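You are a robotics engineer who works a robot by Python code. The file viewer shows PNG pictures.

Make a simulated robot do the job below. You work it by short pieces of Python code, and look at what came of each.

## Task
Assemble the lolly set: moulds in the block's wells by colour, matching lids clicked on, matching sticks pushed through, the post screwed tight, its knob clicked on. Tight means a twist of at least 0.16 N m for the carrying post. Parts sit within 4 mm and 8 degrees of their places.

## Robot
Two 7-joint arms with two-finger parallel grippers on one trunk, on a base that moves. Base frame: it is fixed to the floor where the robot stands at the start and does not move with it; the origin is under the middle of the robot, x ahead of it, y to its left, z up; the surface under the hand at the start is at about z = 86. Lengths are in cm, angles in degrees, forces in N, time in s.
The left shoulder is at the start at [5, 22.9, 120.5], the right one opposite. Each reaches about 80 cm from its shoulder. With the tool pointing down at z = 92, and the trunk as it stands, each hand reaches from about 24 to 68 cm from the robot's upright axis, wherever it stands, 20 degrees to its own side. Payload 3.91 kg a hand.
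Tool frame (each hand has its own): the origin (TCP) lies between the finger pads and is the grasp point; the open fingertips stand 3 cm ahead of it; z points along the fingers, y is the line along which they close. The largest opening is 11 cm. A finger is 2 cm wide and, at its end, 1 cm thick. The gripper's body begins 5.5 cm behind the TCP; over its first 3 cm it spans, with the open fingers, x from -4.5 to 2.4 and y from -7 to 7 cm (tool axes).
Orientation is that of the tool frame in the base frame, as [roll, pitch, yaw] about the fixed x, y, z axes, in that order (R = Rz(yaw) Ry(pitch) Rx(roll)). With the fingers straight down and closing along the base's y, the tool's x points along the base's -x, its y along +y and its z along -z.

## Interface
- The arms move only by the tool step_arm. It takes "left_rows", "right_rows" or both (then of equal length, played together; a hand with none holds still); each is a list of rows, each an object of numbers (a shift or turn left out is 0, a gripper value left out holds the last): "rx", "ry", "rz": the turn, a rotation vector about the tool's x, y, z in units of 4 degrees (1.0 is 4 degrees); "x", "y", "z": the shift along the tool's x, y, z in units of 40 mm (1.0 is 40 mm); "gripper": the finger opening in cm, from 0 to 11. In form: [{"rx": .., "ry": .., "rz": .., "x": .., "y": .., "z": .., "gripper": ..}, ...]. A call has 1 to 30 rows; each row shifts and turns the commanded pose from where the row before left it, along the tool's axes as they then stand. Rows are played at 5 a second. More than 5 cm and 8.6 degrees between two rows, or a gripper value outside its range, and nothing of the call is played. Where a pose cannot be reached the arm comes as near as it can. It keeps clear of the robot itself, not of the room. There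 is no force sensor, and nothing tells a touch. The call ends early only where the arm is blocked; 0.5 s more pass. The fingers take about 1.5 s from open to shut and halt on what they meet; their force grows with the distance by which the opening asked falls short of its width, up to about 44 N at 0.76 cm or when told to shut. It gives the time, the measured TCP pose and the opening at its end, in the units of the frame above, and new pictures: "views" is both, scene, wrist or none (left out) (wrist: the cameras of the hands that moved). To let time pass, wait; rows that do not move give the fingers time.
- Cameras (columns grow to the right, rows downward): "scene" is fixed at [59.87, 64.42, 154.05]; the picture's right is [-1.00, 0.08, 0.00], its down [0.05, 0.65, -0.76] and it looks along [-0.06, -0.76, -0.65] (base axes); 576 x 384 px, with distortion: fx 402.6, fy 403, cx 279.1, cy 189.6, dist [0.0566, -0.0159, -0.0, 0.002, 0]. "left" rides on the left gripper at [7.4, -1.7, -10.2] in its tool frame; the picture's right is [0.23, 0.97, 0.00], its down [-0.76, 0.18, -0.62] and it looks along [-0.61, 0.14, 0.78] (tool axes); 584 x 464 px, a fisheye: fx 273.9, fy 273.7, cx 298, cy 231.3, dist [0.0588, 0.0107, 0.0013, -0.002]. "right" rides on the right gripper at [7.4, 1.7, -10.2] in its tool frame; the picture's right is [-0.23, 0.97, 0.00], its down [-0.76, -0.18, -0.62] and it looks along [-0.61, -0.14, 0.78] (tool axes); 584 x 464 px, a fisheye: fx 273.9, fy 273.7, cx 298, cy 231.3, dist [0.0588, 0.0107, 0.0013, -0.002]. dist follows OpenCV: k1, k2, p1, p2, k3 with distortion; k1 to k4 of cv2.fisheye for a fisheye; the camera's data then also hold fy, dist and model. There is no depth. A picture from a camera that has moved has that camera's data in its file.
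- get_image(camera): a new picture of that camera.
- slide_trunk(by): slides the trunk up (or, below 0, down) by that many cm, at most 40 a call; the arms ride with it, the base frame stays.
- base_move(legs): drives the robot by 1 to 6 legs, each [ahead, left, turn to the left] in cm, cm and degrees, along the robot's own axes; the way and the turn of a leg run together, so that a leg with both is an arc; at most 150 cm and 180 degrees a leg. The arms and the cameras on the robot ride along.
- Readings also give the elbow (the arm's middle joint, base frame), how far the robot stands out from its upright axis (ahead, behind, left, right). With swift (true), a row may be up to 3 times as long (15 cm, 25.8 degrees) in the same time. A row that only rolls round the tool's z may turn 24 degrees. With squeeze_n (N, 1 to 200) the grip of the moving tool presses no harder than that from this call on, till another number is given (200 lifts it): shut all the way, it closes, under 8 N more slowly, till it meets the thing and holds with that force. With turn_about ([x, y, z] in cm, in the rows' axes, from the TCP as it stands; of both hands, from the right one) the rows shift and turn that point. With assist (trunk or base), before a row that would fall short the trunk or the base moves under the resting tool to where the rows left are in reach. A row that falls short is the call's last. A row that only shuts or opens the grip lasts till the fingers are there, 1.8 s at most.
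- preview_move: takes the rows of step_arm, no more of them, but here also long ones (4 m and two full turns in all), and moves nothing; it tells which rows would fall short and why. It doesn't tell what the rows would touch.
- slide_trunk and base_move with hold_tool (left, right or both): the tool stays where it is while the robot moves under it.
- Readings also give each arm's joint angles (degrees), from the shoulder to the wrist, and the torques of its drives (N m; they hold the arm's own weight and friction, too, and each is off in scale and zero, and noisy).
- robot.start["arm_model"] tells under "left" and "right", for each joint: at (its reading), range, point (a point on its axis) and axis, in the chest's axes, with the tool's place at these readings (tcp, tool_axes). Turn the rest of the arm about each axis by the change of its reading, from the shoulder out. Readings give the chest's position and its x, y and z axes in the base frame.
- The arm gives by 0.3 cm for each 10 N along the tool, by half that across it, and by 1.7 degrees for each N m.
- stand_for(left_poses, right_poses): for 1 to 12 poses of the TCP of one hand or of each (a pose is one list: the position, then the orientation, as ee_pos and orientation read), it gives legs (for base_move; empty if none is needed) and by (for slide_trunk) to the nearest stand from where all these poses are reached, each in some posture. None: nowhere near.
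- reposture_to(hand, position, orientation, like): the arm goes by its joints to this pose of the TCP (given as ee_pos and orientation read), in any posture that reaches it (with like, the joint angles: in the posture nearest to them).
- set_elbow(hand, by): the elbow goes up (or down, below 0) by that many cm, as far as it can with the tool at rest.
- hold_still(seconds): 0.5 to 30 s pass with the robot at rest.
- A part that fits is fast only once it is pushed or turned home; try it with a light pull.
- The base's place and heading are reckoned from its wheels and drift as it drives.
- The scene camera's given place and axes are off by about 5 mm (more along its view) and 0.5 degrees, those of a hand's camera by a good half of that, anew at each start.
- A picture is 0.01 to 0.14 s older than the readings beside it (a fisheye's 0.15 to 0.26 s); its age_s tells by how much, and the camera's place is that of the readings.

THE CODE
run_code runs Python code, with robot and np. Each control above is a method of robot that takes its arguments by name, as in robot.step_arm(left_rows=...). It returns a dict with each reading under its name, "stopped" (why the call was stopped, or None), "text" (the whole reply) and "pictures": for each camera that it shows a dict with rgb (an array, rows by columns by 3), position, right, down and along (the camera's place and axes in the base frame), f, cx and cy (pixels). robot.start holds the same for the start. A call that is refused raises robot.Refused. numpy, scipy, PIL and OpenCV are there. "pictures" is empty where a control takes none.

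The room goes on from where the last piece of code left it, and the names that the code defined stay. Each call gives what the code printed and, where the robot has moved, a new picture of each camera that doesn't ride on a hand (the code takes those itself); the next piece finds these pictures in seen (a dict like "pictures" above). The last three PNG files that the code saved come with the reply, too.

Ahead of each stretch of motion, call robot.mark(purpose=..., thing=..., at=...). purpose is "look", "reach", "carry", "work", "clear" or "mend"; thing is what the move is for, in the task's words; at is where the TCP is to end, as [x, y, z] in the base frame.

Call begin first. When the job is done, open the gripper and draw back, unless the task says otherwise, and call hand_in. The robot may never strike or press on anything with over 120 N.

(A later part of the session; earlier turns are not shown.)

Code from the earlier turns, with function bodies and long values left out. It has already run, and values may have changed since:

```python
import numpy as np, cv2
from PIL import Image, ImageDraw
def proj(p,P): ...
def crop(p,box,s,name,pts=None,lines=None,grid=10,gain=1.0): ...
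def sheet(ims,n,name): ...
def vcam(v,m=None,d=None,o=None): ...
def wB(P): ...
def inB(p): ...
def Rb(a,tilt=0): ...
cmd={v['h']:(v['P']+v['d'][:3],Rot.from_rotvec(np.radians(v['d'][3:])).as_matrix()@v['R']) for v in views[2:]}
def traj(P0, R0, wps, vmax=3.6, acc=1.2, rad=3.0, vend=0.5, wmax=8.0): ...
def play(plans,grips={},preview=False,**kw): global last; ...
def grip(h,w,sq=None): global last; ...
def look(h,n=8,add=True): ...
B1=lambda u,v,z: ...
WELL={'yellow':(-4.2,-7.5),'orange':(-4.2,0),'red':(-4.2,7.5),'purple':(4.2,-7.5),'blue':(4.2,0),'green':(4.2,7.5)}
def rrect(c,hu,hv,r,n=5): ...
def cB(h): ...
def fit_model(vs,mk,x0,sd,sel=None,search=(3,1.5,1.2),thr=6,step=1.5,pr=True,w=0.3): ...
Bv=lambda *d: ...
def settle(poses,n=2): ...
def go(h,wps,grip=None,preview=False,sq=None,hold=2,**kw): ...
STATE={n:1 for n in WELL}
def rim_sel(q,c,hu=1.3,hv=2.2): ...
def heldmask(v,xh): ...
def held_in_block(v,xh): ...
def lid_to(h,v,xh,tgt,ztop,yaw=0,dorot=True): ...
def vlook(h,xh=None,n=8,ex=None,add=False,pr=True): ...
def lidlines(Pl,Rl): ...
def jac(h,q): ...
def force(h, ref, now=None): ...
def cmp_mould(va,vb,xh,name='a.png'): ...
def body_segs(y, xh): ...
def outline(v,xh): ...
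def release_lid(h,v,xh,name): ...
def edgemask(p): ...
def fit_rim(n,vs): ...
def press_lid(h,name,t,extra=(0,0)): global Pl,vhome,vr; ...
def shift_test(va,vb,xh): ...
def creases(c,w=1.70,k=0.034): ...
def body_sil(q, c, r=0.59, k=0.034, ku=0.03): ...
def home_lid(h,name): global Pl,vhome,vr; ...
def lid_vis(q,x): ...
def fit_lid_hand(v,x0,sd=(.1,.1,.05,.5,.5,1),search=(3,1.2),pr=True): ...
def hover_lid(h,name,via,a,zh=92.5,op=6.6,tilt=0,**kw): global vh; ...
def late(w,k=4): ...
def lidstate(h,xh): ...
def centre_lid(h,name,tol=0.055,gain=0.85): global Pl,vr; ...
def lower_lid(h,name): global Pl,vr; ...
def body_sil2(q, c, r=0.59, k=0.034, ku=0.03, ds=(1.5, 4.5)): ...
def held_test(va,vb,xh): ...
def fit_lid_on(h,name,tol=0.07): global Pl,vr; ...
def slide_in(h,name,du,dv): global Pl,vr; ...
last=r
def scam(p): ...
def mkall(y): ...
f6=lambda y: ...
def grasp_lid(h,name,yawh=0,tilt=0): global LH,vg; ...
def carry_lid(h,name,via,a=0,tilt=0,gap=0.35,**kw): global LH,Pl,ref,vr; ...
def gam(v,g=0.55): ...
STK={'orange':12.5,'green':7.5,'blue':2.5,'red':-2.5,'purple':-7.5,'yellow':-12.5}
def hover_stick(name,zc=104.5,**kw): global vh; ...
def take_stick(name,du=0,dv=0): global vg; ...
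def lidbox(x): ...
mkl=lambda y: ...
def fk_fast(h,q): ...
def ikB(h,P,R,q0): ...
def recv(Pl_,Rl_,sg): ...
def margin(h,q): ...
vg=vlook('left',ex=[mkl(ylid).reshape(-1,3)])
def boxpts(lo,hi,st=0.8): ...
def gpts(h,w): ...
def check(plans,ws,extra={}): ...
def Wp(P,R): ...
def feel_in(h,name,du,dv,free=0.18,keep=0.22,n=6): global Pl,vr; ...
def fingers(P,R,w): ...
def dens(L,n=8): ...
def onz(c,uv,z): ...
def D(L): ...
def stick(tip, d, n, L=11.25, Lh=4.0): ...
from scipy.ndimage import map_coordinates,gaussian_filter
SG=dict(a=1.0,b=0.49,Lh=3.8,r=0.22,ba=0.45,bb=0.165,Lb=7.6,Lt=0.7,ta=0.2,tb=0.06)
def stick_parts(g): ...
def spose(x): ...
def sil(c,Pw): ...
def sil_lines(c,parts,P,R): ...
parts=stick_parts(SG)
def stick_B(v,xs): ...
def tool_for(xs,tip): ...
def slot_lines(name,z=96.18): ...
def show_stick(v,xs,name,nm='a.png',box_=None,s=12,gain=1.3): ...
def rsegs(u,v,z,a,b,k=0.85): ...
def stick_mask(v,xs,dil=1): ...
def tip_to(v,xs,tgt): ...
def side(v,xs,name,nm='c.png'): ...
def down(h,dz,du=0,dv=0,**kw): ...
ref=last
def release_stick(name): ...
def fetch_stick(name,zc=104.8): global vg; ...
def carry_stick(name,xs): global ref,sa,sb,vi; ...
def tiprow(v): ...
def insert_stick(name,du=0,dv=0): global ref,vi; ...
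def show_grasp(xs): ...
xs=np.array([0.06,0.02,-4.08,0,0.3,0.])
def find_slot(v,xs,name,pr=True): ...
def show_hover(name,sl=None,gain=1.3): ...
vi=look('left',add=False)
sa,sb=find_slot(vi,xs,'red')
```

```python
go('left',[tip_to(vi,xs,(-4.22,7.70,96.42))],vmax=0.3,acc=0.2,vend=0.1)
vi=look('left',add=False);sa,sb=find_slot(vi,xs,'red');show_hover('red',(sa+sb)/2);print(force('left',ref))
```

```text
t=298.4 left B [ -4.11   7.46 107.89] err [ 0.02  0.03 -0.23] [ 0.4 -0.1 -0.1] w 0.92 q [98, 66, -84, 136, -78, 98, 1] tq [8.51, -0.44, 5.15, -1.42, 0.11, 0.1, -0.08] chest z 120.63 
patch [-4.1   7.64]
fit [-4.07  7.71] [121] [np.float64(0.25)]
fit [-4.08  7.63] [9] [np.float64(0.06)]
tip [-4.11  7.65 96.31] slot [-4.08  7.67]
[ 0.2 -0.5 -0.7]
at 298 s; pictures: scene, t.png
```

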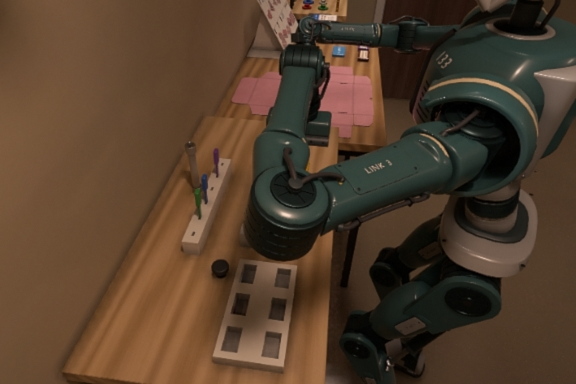

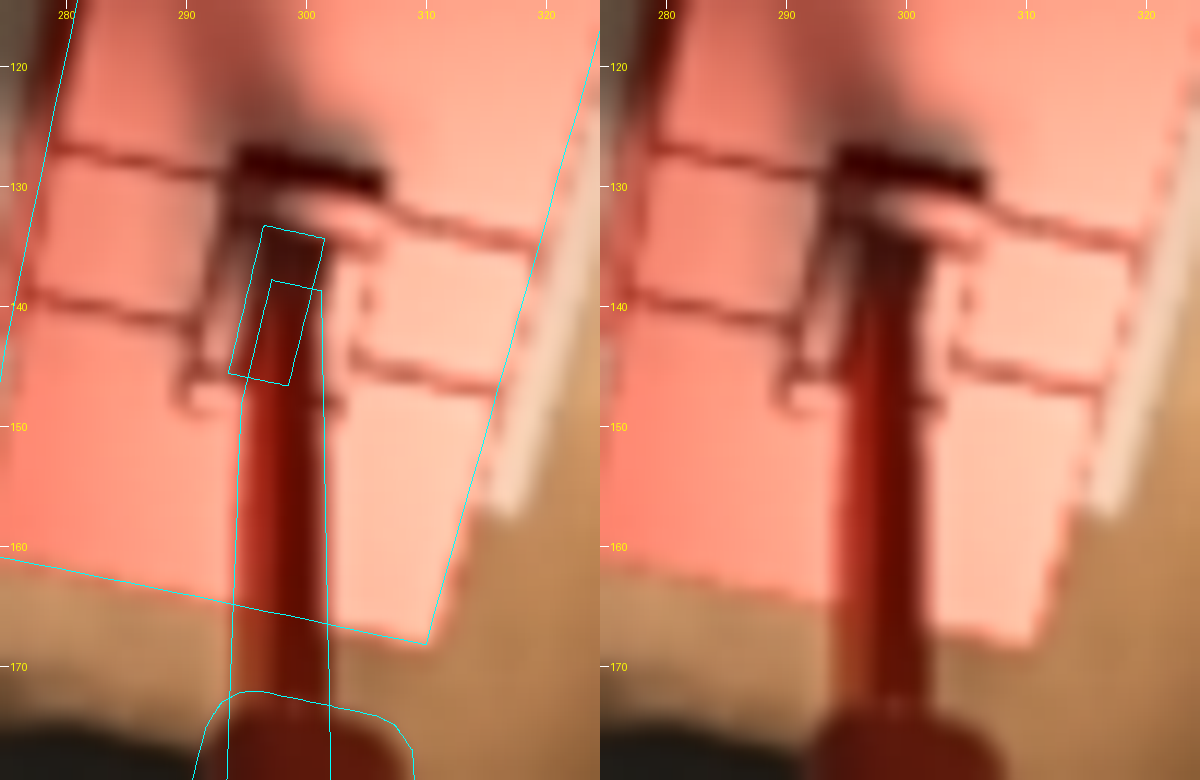

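```python
def insert_stick(name,du=0,dv=0):
    global ref,vi
    w=WELL[name];robot.mark(purpose='work',thing=name+' stick',at=B1(w[0],w[1],100.4).round(1).tolist())
    t0,_=stick_B(vi,xs);c0=cmd['left'][0].copy();dz=t0[2]-95.35
    go('left',[(c0+Bv(du,dv,-min(0.45,dz/2)),None),(c0+Bv(du,dv,-dz),None)],vmax=0.7,acc=0.35,vend=0.4,rad=0.2,hold=0)
    F=force('left',ref);print('F',F)
    assert F[2]<5,'tip did not enter'
    m=cB('left');zc=96.37-xs[2]-0.1     # commanded height for a press of about 10 N
    go('left',[(B1(m[0],m[1]-0.06,zc),None)],vmax=1.3,acc=0.5,vend=0.15,hold=1)
    F=force('left',ref);print('F',F)
    vi=look('left',add=False);tip,M_=stick_B(vi,xs);print('shoulder',(tip+SG['Lb']*M_[:,2]).round(2))
    crop(inB(vcam(vi)),(250,115,350,235),7,'a.png',gain=2.0)
    return F
F=insert_stick('red',0.02,0.0)
```

```text
t=299.3 left B [ -4.24   7.39 106.94] err [-0.14 -0.04 -0.22] [ 0.4 -0.1 -0.1] w 0.92 q [96, 66, -84, 136, -80, 97, 1] tq [8.1, -0.33, 4.81, -0.95, -0.06, -0.01, 0.0] chest z 120.63 
F [-0.   0.   1.3]
t=301.4 left B [ -4.23   7.38 100.38] err [-0.13  0.01  0.03] [ 0.3 -0.2 -0.1] w 0.92 q [87, 66, -90, 137, -93, 90, 1] tq [6.91, 0.34, 3.85, -0.19, 0.03, -0.12, -0.04] chest z 120.64 
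F [1.4 0.3 4.2]
shoulder [-4.24  7.54 96.4 ]
at 301 s; pictures: scene, a.png
```

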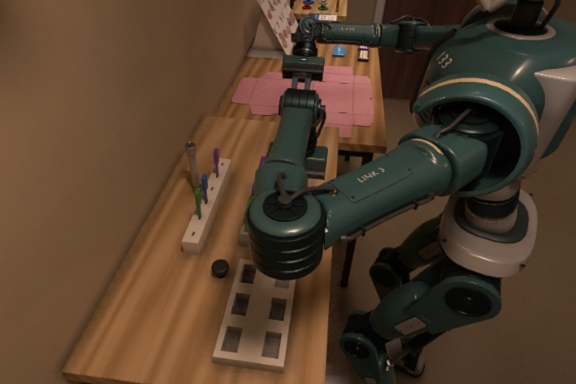

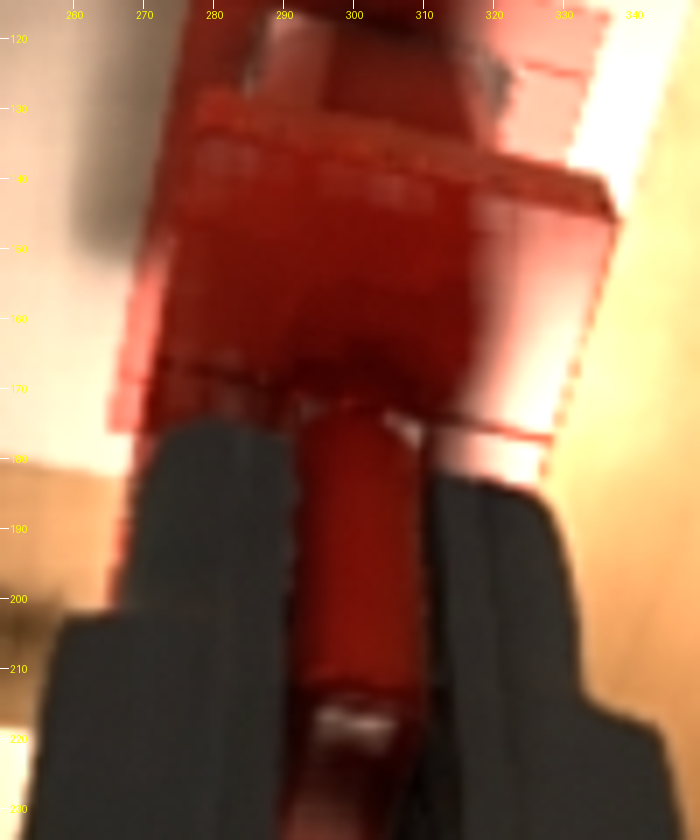

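```python
release_stick('red')
fetch_stick('green')
xs=np.array([0.04,0.02,-4.09,0,0.3,0.])
show_grasp(xs)
```

```text
t=302.2 left B [ -4.12   7.4  100.17] err [-0.02  0.02 -0.18] [ 0.3 -0.2 -0.1] w 3.22 q [87, 66, -90, 137, -93, 90, 1] tq [7.99, -0.16, 4.81, 0.15, 0.06, 0.0, -0.02] chest z 120.63 
t=305.2 left B [17.02  7.74 97.92] err [-0.18  0.14 -0.33] [ 0.2  0.1 -0.1] w 3.22 q [87, 53, -91, 88, -92, 86, -35] tq [12.94, 0.86, 6.23, 0.15, 0.0, 0.0, 0.02] chest z 120.38 
t=306.6 left B [17.01  7.75 97.91] err [-0.19  0.15 -0.34] [ 0.2  0.1 -0.1] w 0.93 q [87, 53, -91, 88, -92, 86, -35] tq [13.25, 0.11, 6.36, -0.18, 0.06, 0.04, -0.05] chest z 120.38 
tool [17.07  7.83 98.02]
at 307 s; pictures: scene, t.png
```

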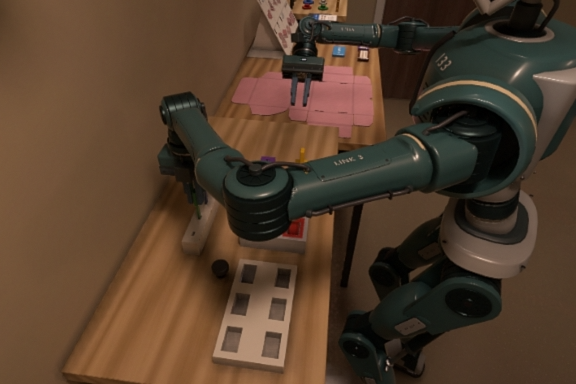

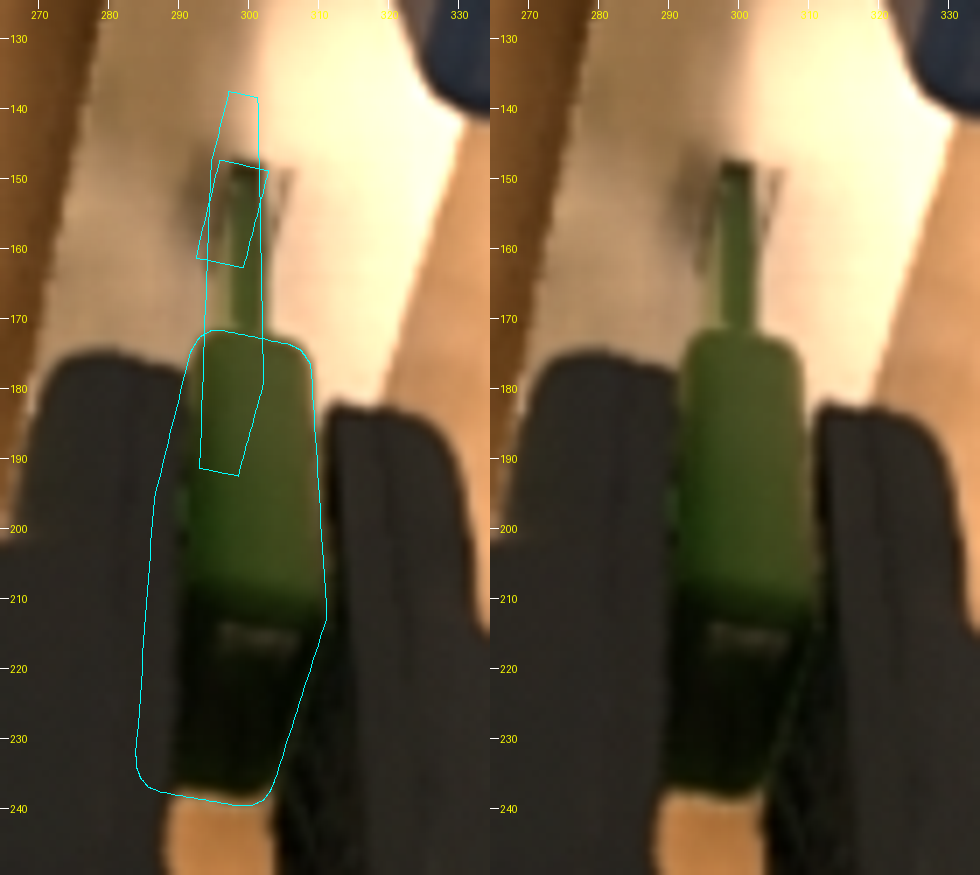

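```python
def carry_stick(name,xs):
    global vi,ref,sa,sb
    m=cB('left');w=WELL[name];Pv,Rv=tool_for(xs,(w[0]+.1,w[1]+.05,96.7))
    robot.mark(purpose='carry',thing=name+' stick',at=B1(w[0],w[1],100.4).round(1).tolist())
    f=(m[0]-12)/(m[0]-Pv[0]);mid=m+(Pv-m)*f
    wps=[(B1(m[0],m[1],104.6),None),Wp((12,mid[1],110.3),Rv),Wp((Pv[0],Pv[1],110.3),Rv),Wp(Pv+[0,0,.25],Rv)]
    pl=traj(*cmd['left'],wps,rad=1.6,vend=0.15,vmax=3.0,acc=0.8)
    T=np.array([wB(P+R@[0,0,11.7])[0] for P,R in pl]);print('lowest tip over the block',T[(T[:,0]<8)][:,2].round(1))
    play({'left':settle(pl)});ref=last
    vi=look('left',add=False);sa,sb=find_slot(vi,xs,name)
xs=np.array([-0.03,0.04,-4.05,0,0.1,0.])
carry_stick('green',xs);show_hover('green',(sa+sb)/2,gain=1.6)
```

```text
lowest tip over the block [98.6 98.5 97.7 97.  96.9]
t=309.7 left B [  4.19   7.7  108.27] err [-0.15  0.13 -0.28] [ 0.1  0.1 -0.1] w 0.93 q [98, 63, -85, 118, -81, 99, -14] tq [10.46, -0.64, 5.93, -1.04, 0.03, 0.01, -0.05] chest z 120.09 
patch [4.14 7.79]
fit [4.06 7.8 ] [138] [np.float64(0.27)]
fit [4.16 7.71] [18] [np.float64(0.18)]
tip [ 4.08  7.78 96.76] slot [4.11 7.75]
at 310 s; pictures: scene, t.png
```

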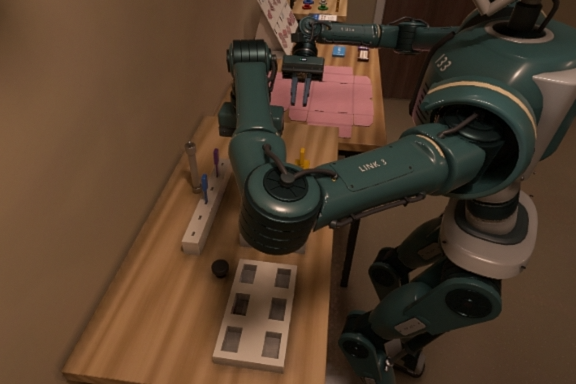

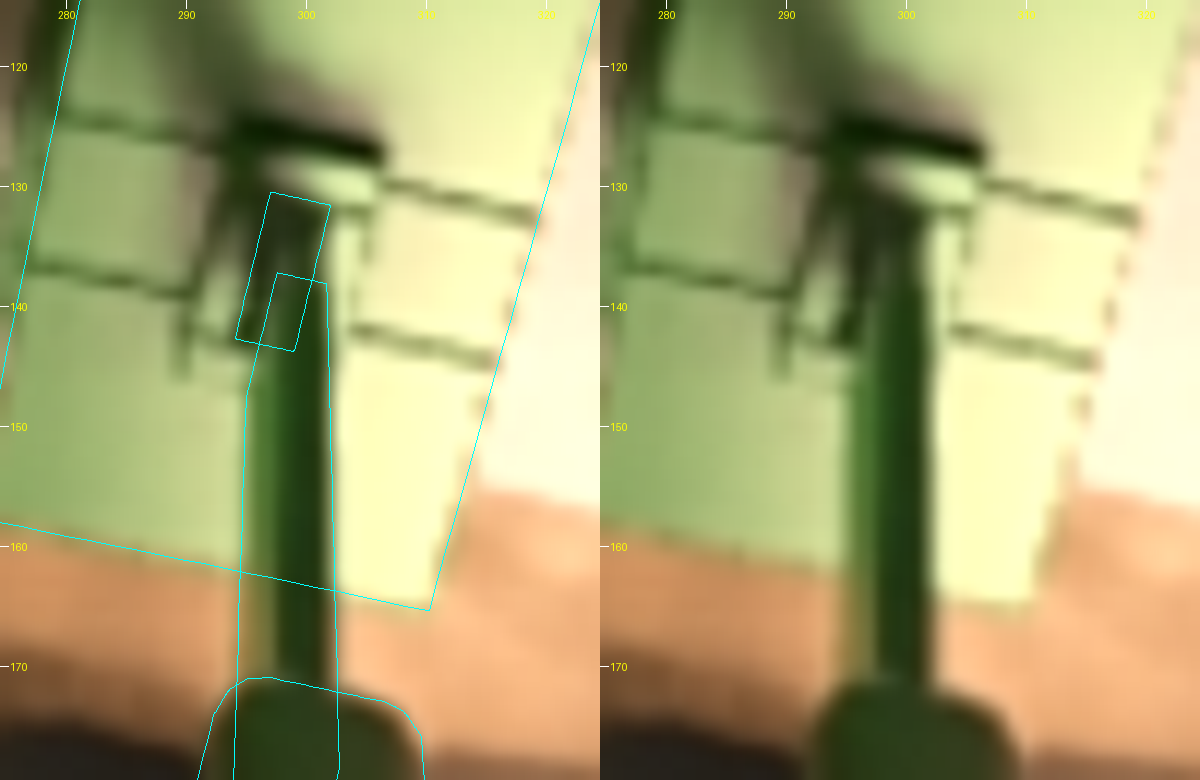

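```python
F=insert_stick('green',0.04,-0.02)
```

```text
t=310.9 left B [  4.37   7.59 106.82] err [-0.01  0.03 -0.32] [ 0.1  0.1 -0.1] w 0.93 q [96, 63, -86, 118, -83, 97, -14] tq [9.59, -0.3, 5.63, -0.77, 0.0, -0.02, -0.01] chest z 120.09 
F [0.1 0.1 1.5]
t=313.0 left B [  4.13   7.73 100.23] err [-0.25  0.23 -0.09] [ 0.   0.1 -0.1] w 0.93 q [90, 64, -92, 120, -91, 89, -14] tq [9.14, -0.24, 4.95, -0.13, -0.03, -0.01, -0.03] chest z 120.17 
F [0.9 0.2 3.1]
shoulder [ 4.07  7.7  96.28]
at 313 s; pictures: scene, a.png
```

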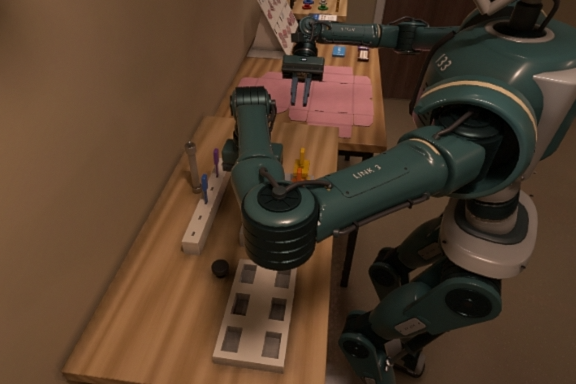

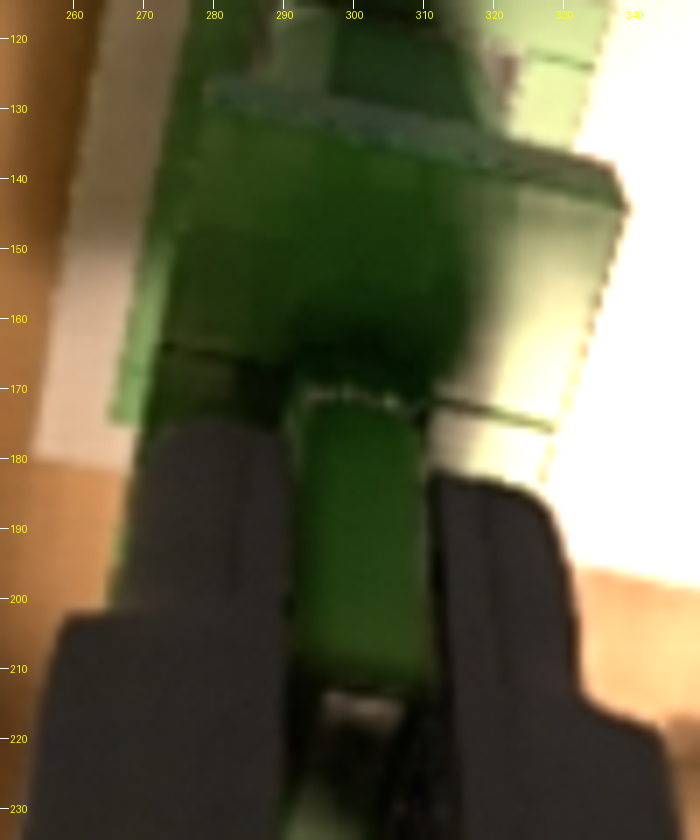

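```python
release_stick('green')
fetch_stick('blue')
xs=np.array([0.0,0.03,-4.07,0,0.2,0.])
show_grasp(xs)
```

```text
t=313.8 left B [  4.28   7.78 100.08] err [-0.1   0.29 -0.24] [ 0.   0.1 -0.1] w 3.23 q [90, 64, -92, 120, -91, 88, -14] tq [10.42, -0.07, 6.01, -0.12, 0.1, 0.07, -0.06] chest z 120.16 
t=316.4 left B [17.41  2.61 98.05] err [ 0.21  0.01 -0.2 ] [ 0.3 -0.  -0. ] w 3.23 q [87, 45, -91, 84, -92, 86, -31] tq [14.09, -0.14, 6.14, -0.26, -0.01, -0.03, -0.02] chest z 120.23 
t=317.8 left B [17.22  2.74 97.97] err [ 0.02  0.14 -0.28] [ 0.4  0.2 -0.3] w 0.94 q [87, 45, -91, 84, -92, 87, -31] tq [15.3, 0.4, 6.43, -1.42, -0.96, -0.39, -0.06] chest z 120.23 
tool [17.15  2.75 98.11]
at 318 s; pictures: scene, t.png
```

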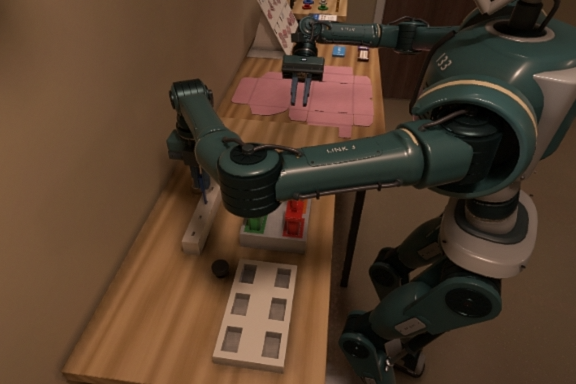

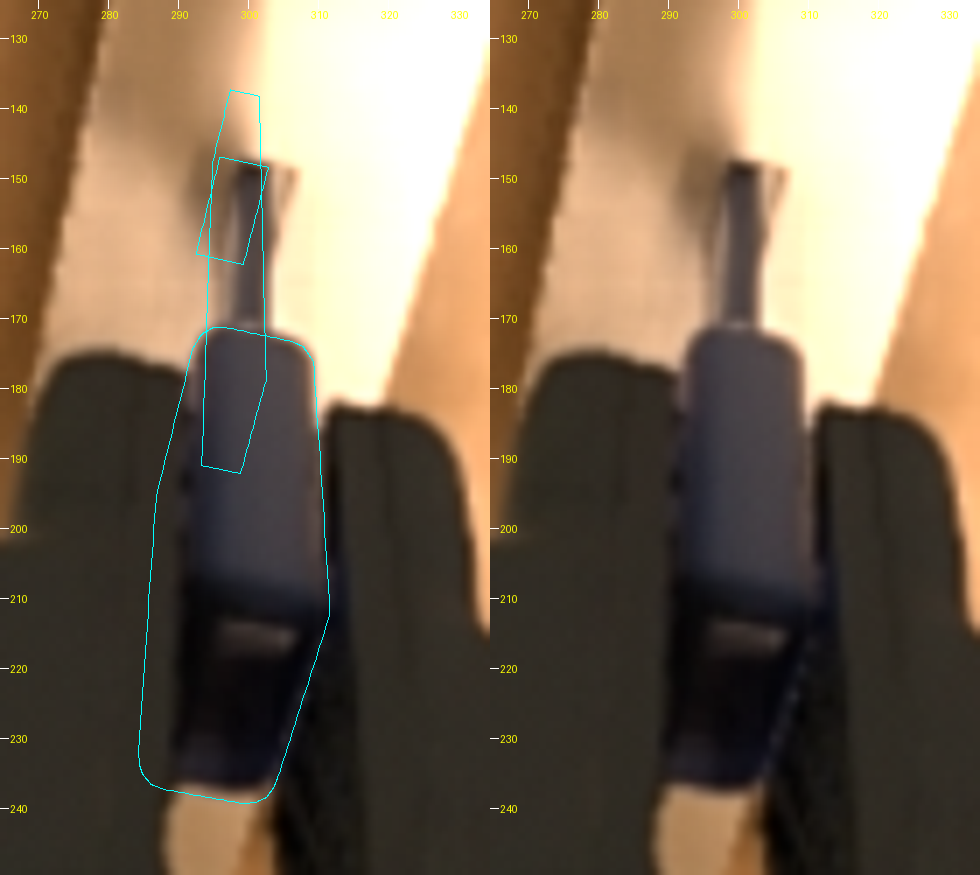

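```python
def carry_stick(name,xs,du=0):
    global vi,ref,sa,sb
    m=cB('left');w=WELL[name];Pv,Rv=tool_for(xs,(w[0]+.1,w[1]+.05,96.7))
    robot.mark(purpose='carry',thing=name+' stick',at=B1(w[0],w[1],100.4).round(1).tolist())
    f=(m[0]-12)/(m[0]-Pv[0]);mid=m+(Pv-m)*f
    wps=([(B1(m[0]+du,m[1],m[2]+.3),None)] if du else [])+[(B1(m[0]+du,m[1],104.6),None),Wp((12,mid[1],110.3),Rv),Wp((Pv[0],Pv[1],110.3),Rv),Wp(Pv+[0,0,.25],Rv)]
    pl=traj(*cmd['left'],wps,rad=1.6,vend=0.15,vmax=3.0,acc=0.8)
    T=np.array([wB(P+R@[0,0,11.7])[0] for P,R in pl]);print('lowest tip over the block',T[(T[:,0]<8)][:,2].round(1))
    play({'left':settle(pl)});ref=last
    vi=look('left',add=False);sa,sb=find_slot(vi,xs,name)
xs=np.array([-0.06,0.04,-4.07,0,0.0,0.])
carry_stick('blue',xs,-0.22);show_hover('blue',(sa+sb)/2,gain=1.6);side(vi,xs,'blue')
```

```text
lowest tip over the block [98.6 98.5 97.7 97.  96.9]
t=320.9 left B [  4.47   0.28 108.14] err [ 0.13  0.17 -0.43] [ 0.3 -0.  -0.1] w 0.89 q [97, 49, -86, 112, -82, 98, -6] tq [12.03, -0.47, 5.97, -0.98, 0.07, 0.05, -0.04] chest z 120.47 
patch [4.16 0.2 ]
fit [4.13 0.18] [137] [np.float64(0.18)]
fit [4.14 0.11] [15] [np.float64(0.12)]
tip [ 4.39  0.27 96.58] slot [4.13 0.15]
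at 321 s; pictures: scene, t.png, c.png
```

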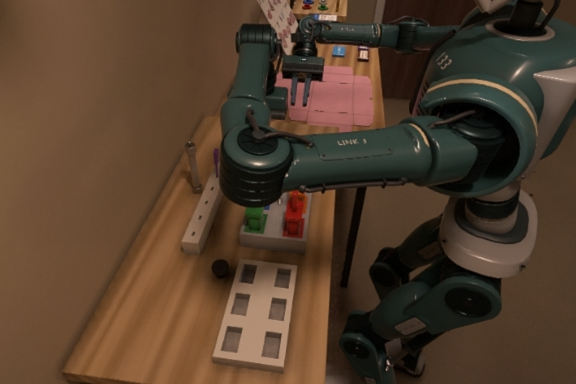

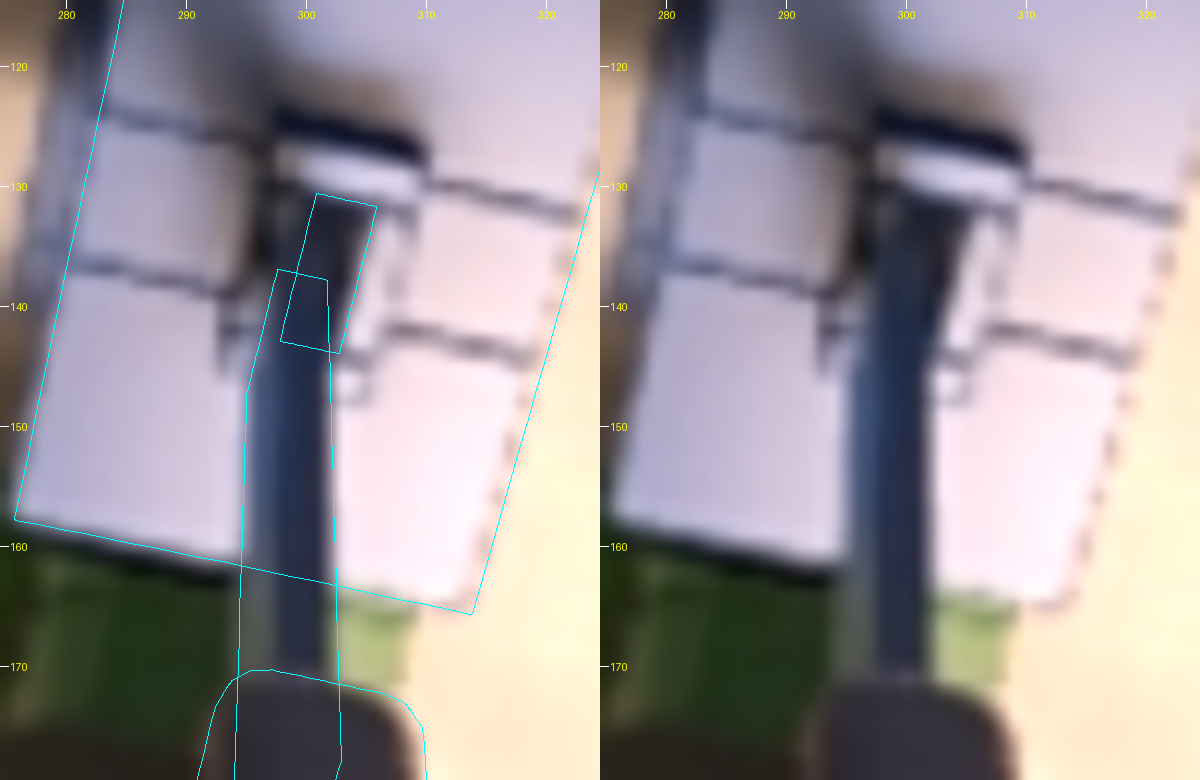

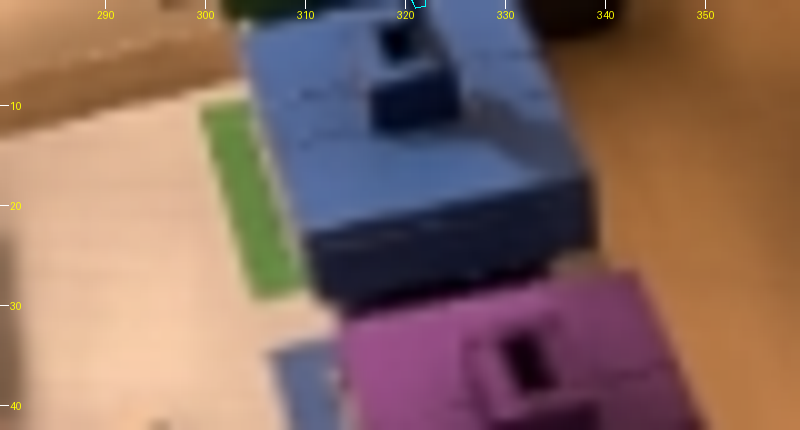

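```python
go('left',[tip_to(vi,xs,(4.17,0.18,96.48))],vmax=0.3,acc=0.2,vend=0.1)
vi=look('left',add=False);sa,sb=find_slot(vi,xs,'blue');show_hover('blue',(sa+sb)/2,gain=1.6);print(force('left',ref))
```

```text
t=322.0 left B [ 4.0500e+00 -1.0000e-01  1.0818e+02] err [-0.06 -0.12 -0.29] [ 0.3 -0.  -0.1] w 0.89 q [97, 49, -86, 112, -82, 98, -6] tq [11.77, -0.73, 5.93, -1.02, 0.01, -0.01, -0.03] chest z 120.47 
patch [4.12 0.11]
fit [4.05 0.16] [141] [np.float64(0.17)]
fit [4.14 0.06] [23] [np.float64(0.06)]
tip [3.990e+00 3.000e-02 9.665e+01] slot [4.1  0.11]
[-0.3  0.4  0.5]
at 322 s; pictures: scene, t.png
```

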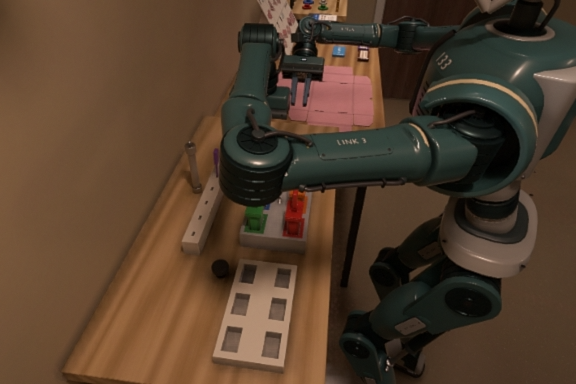

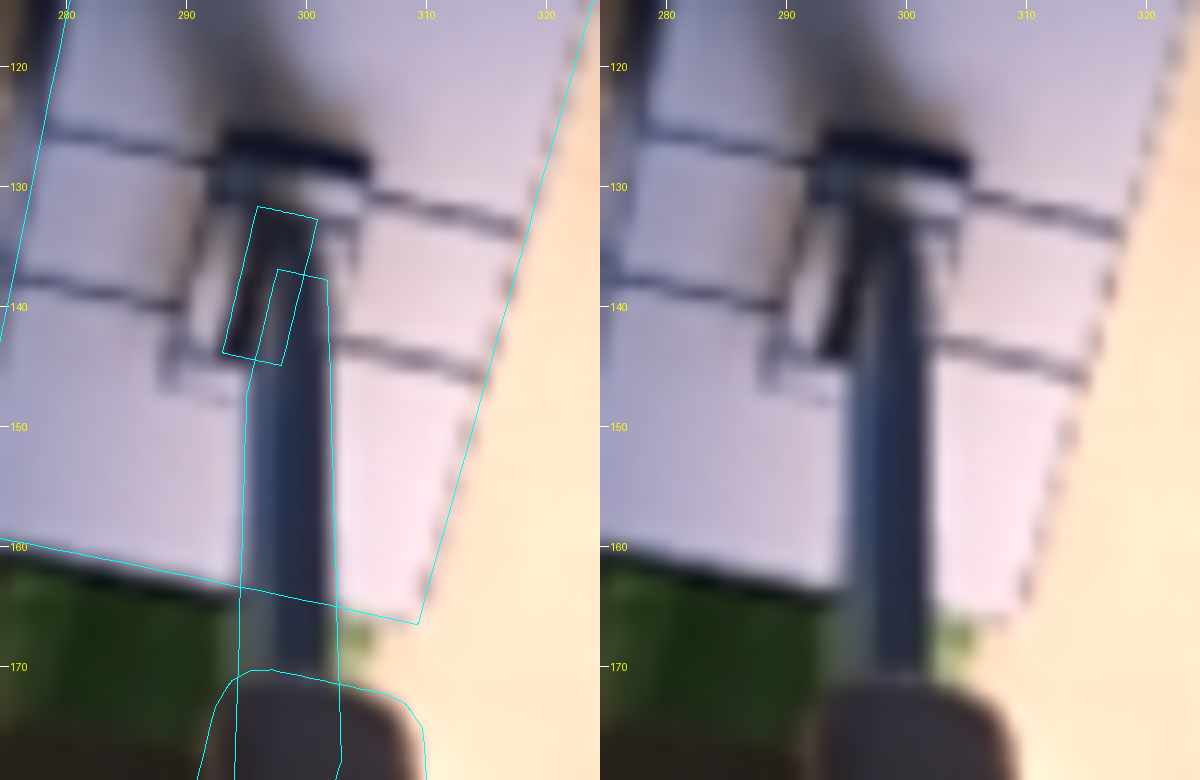

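```python
F=insert_stick('blue',0.09,0.13)
```

```text
t=323.1 left B [  4.05   0.26 106.74] err [-0.15  0.11 -0.43] [ 0.3 -0.  -0.1] w 0.89 q [95, 49, -86, 113, -84, 96, -6] tq [11.66, -0.85, 5.89, -0.81, -0.03, -0.05, 0.02] chest z 120.47 
F [-0.2  0.7  0.8]
t=325.2 left B [4.1300e+00 7.0000e-02 1.0047e+02] err [-0.08 -0.02  0.13] [ 0.4 -0.2 -0.1] w 0.89 q [88, 49, -91, 114, -92, 89, -6] tq [8.93, -0.57, 3.38, -0.5, 0.02, -0.15, -0.06] chest z 120.85 
F [0.3 0.9 8.8]
shoulder [4.060e+00 7.000e-02 9.647e+01]
at 325 s; pictures: scene, a.png
```

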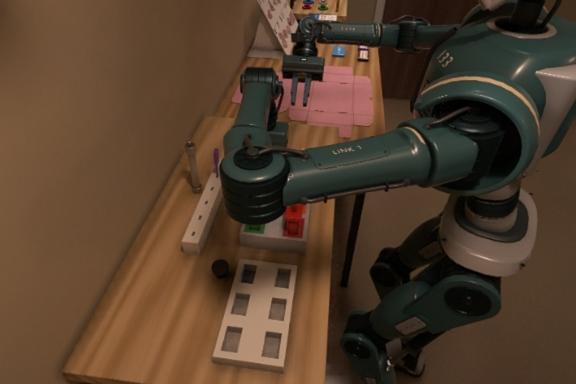

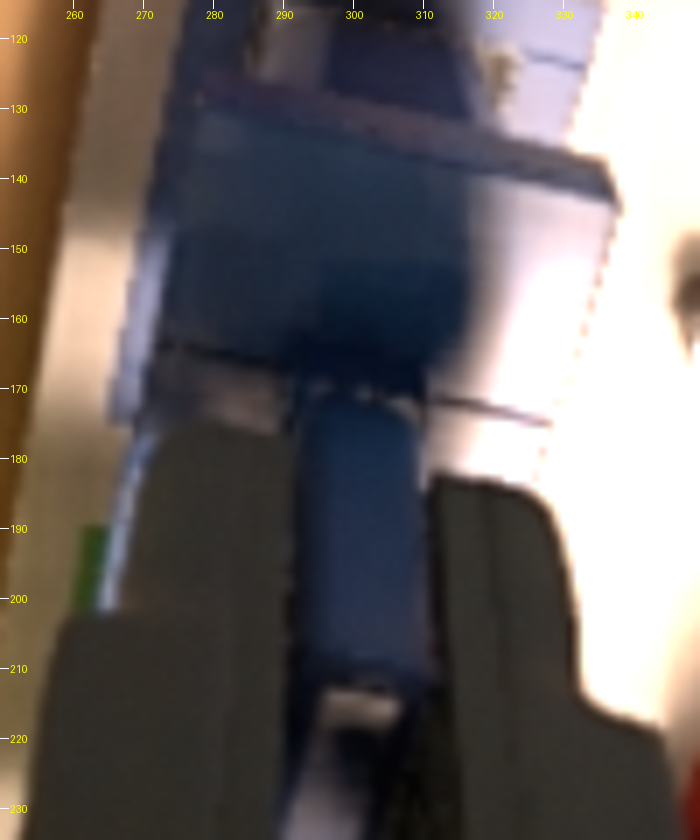

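```python
def circ(c,r,n=24): return np.array([[c[0]+r*np.cos(t),c[1]+r*np.sin(t),c[2]] for t in np.linspace(0,2*np.pi,n)])
vgb=vg;c=inB(vcam(vgb))
L=[circ((22.2,-5.9,z),r) for z,r in((86,1.4),(92,.9),(97.5,1.15),(99.5,1.15),(100.8,.4))]+D([rrect((16.7,-7.5,97.7),.5,1,.1)])
crop(c,(100,0,400,200),4,'a.png',gain=1.5,lines=L)
crop(c,(100,0,400,200),4,'b.png',gain=1.5)
```

```text
at 325 s; pictures: a.png, b.png
```

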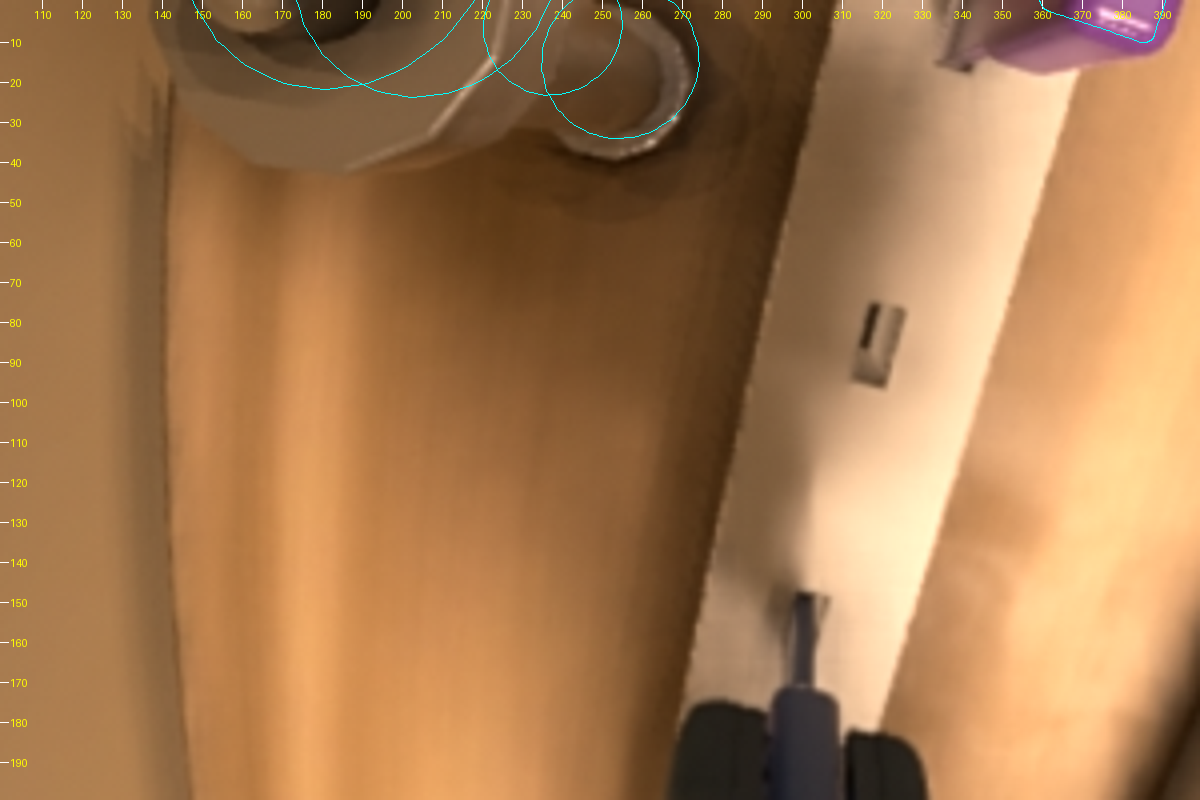

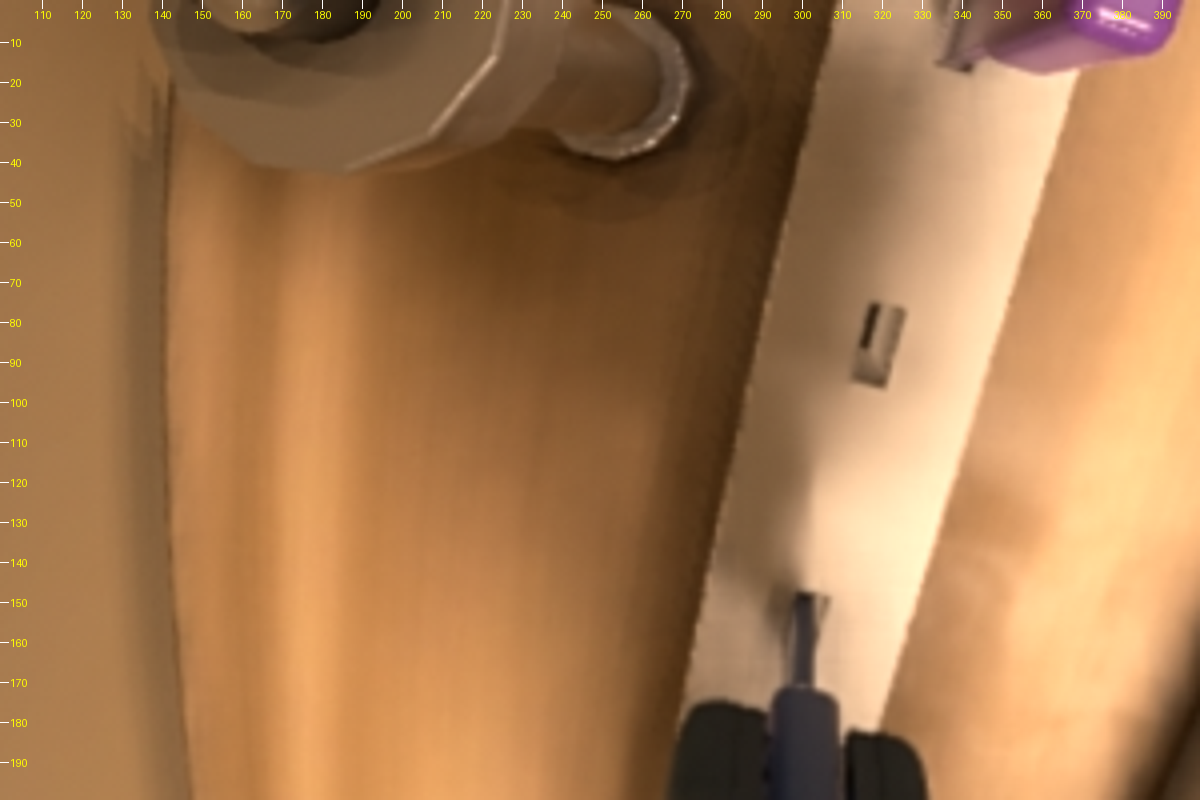

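```python
def release_stick(name,w=3.2):
    m=cB('left');robot.mark(purpose='clear',thing=name+' stick',at=B1(m[0],m[1],104.5).round(1).tolist())
    grip('left',w);STATE[name]=3
def fetch_stick(name,zc=104.8,u=17.12):
    global vg
    m=cB('left');s_=STK[name]+0.1
    robot.mark(purpose='reach',thing=name+' stick',at=B1(17.1,s_,98.1).round(1).tolist())
    go('left',[(B1(m[0],m[1],zc+.3),None),(B1(u,s_,zc),Rb(90)),(B1(u,s_,98.25),None)],rad=2.0,vend=0.3,hold=1,vmax=3.0)
    grip('left',0,sq=30);vg=look('left',add=False);assert 0.6<last['left_width']<1.3
release_stick('blue',3.0)
fetch_stick('purple')
xs=np.array([0.0,0.02,-4.07,0,0.2,0.])
show_grasp(xs)
vgp=vg;c=inB(vcam(vgp));crop(c,(40,60,340,360),4,'a.png',gain=1.5)
```

```text
t=326.0 left B [4.150e+00 3.000e-02 9.998e+01] err [-0.06 -0.07 -0.36] [ 0.4 -0.1 -0.1] w 3.02 q [88, 49, -91, 114, -92, 88, -6] tq [11.54, 0.45, 6.25, 0.09, 0.02, 0.0, -0.01] chest z 120.86 
t=328.9 left B [17.07 -7.15 97.82] err [-0.05  0.25 -0.43] [ 0.4 -0.2 -0.1] w 3.02 q [86, 28, -90, 73, -93, 87, -26] tq [15.58, -0.56, 5.73, -0.21, 0.07, -0.03, -0.05] chest z 120.87 
t=330.1 left B [17.06 -7.16 97.81] err [-0.06  0.24 -0.44] [ 0.4 -0.2 -0.1] w 0.92 q [86, 28, -90, 73, -93, 87, -26] tq [16.15, -0.19, 6.04, 0.18, 0.02, 0.01, -0.02] chest z 120.87 
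tool [17.01 -7.12 97.95]
at 330 s; pictures: scene, t.png, a.png
```

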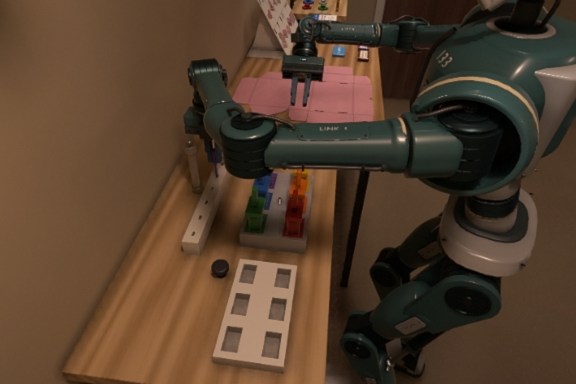

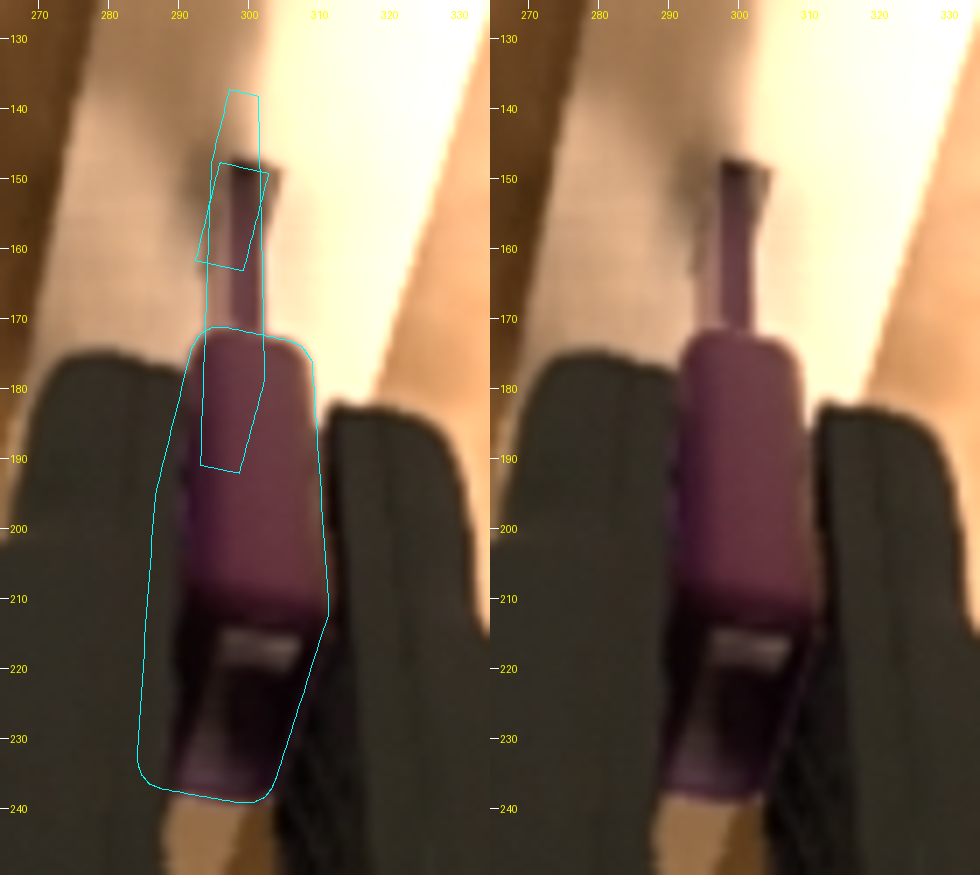

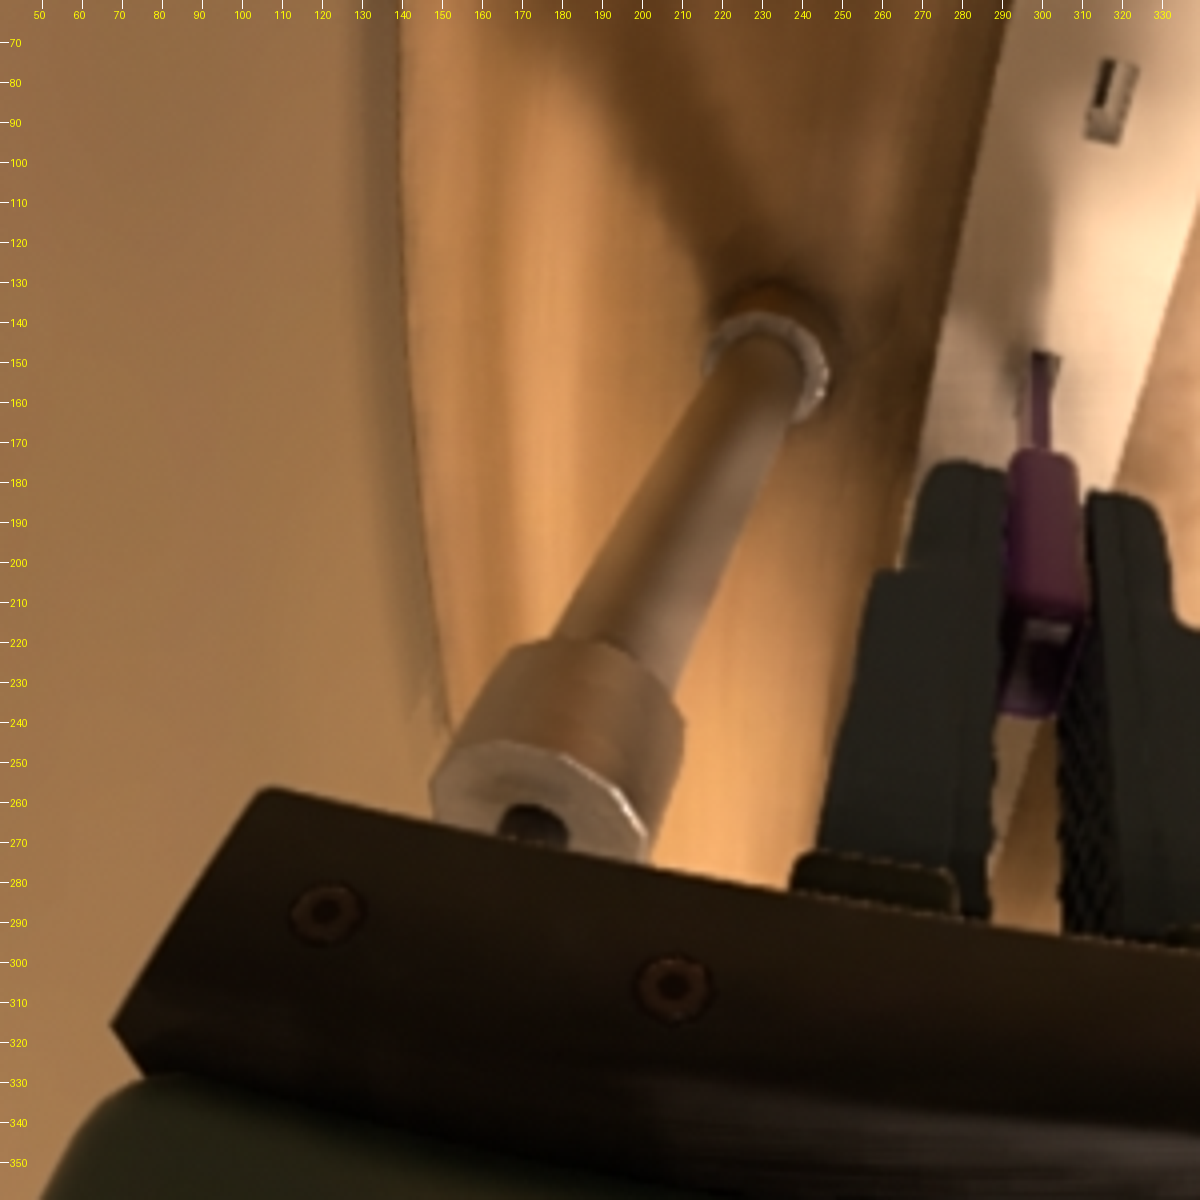

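```python
xs=np.array([-0.05,0.02,-3.97,0,0.2,0.])
carry_stick('purple',xs);show_hover('purple',(sa+sb)/2,gain=1.6);side(vi,xs,'purple')
```

```text
lowest tip over the block [98.6 98.5 97.6 96.9 96.8]
t=333.2 left B [  4.17  -7.42 107.98] err [-0.15 -0.   -0.49] [ 0.2 -0.2 -0.1] w 0.91 q [96, 35, -86, 103, -83, 96, -1] tq [13.11, -0.82, 6.15, -0.77, -0.04, -0.05, 0.0] chest z 120.55 
patch [ 4.24 -7.27]
fit [ 4.16 -7.24] [139] [np.float64(0.19)]
fit [ 4.25 -7.33] [9] [np.float64(0.08)]
tip [ 4.16 -7.34 96.56] slot [ 4.21 -7.29]
at 333 s; pictures: scene, t.png, c.png
```

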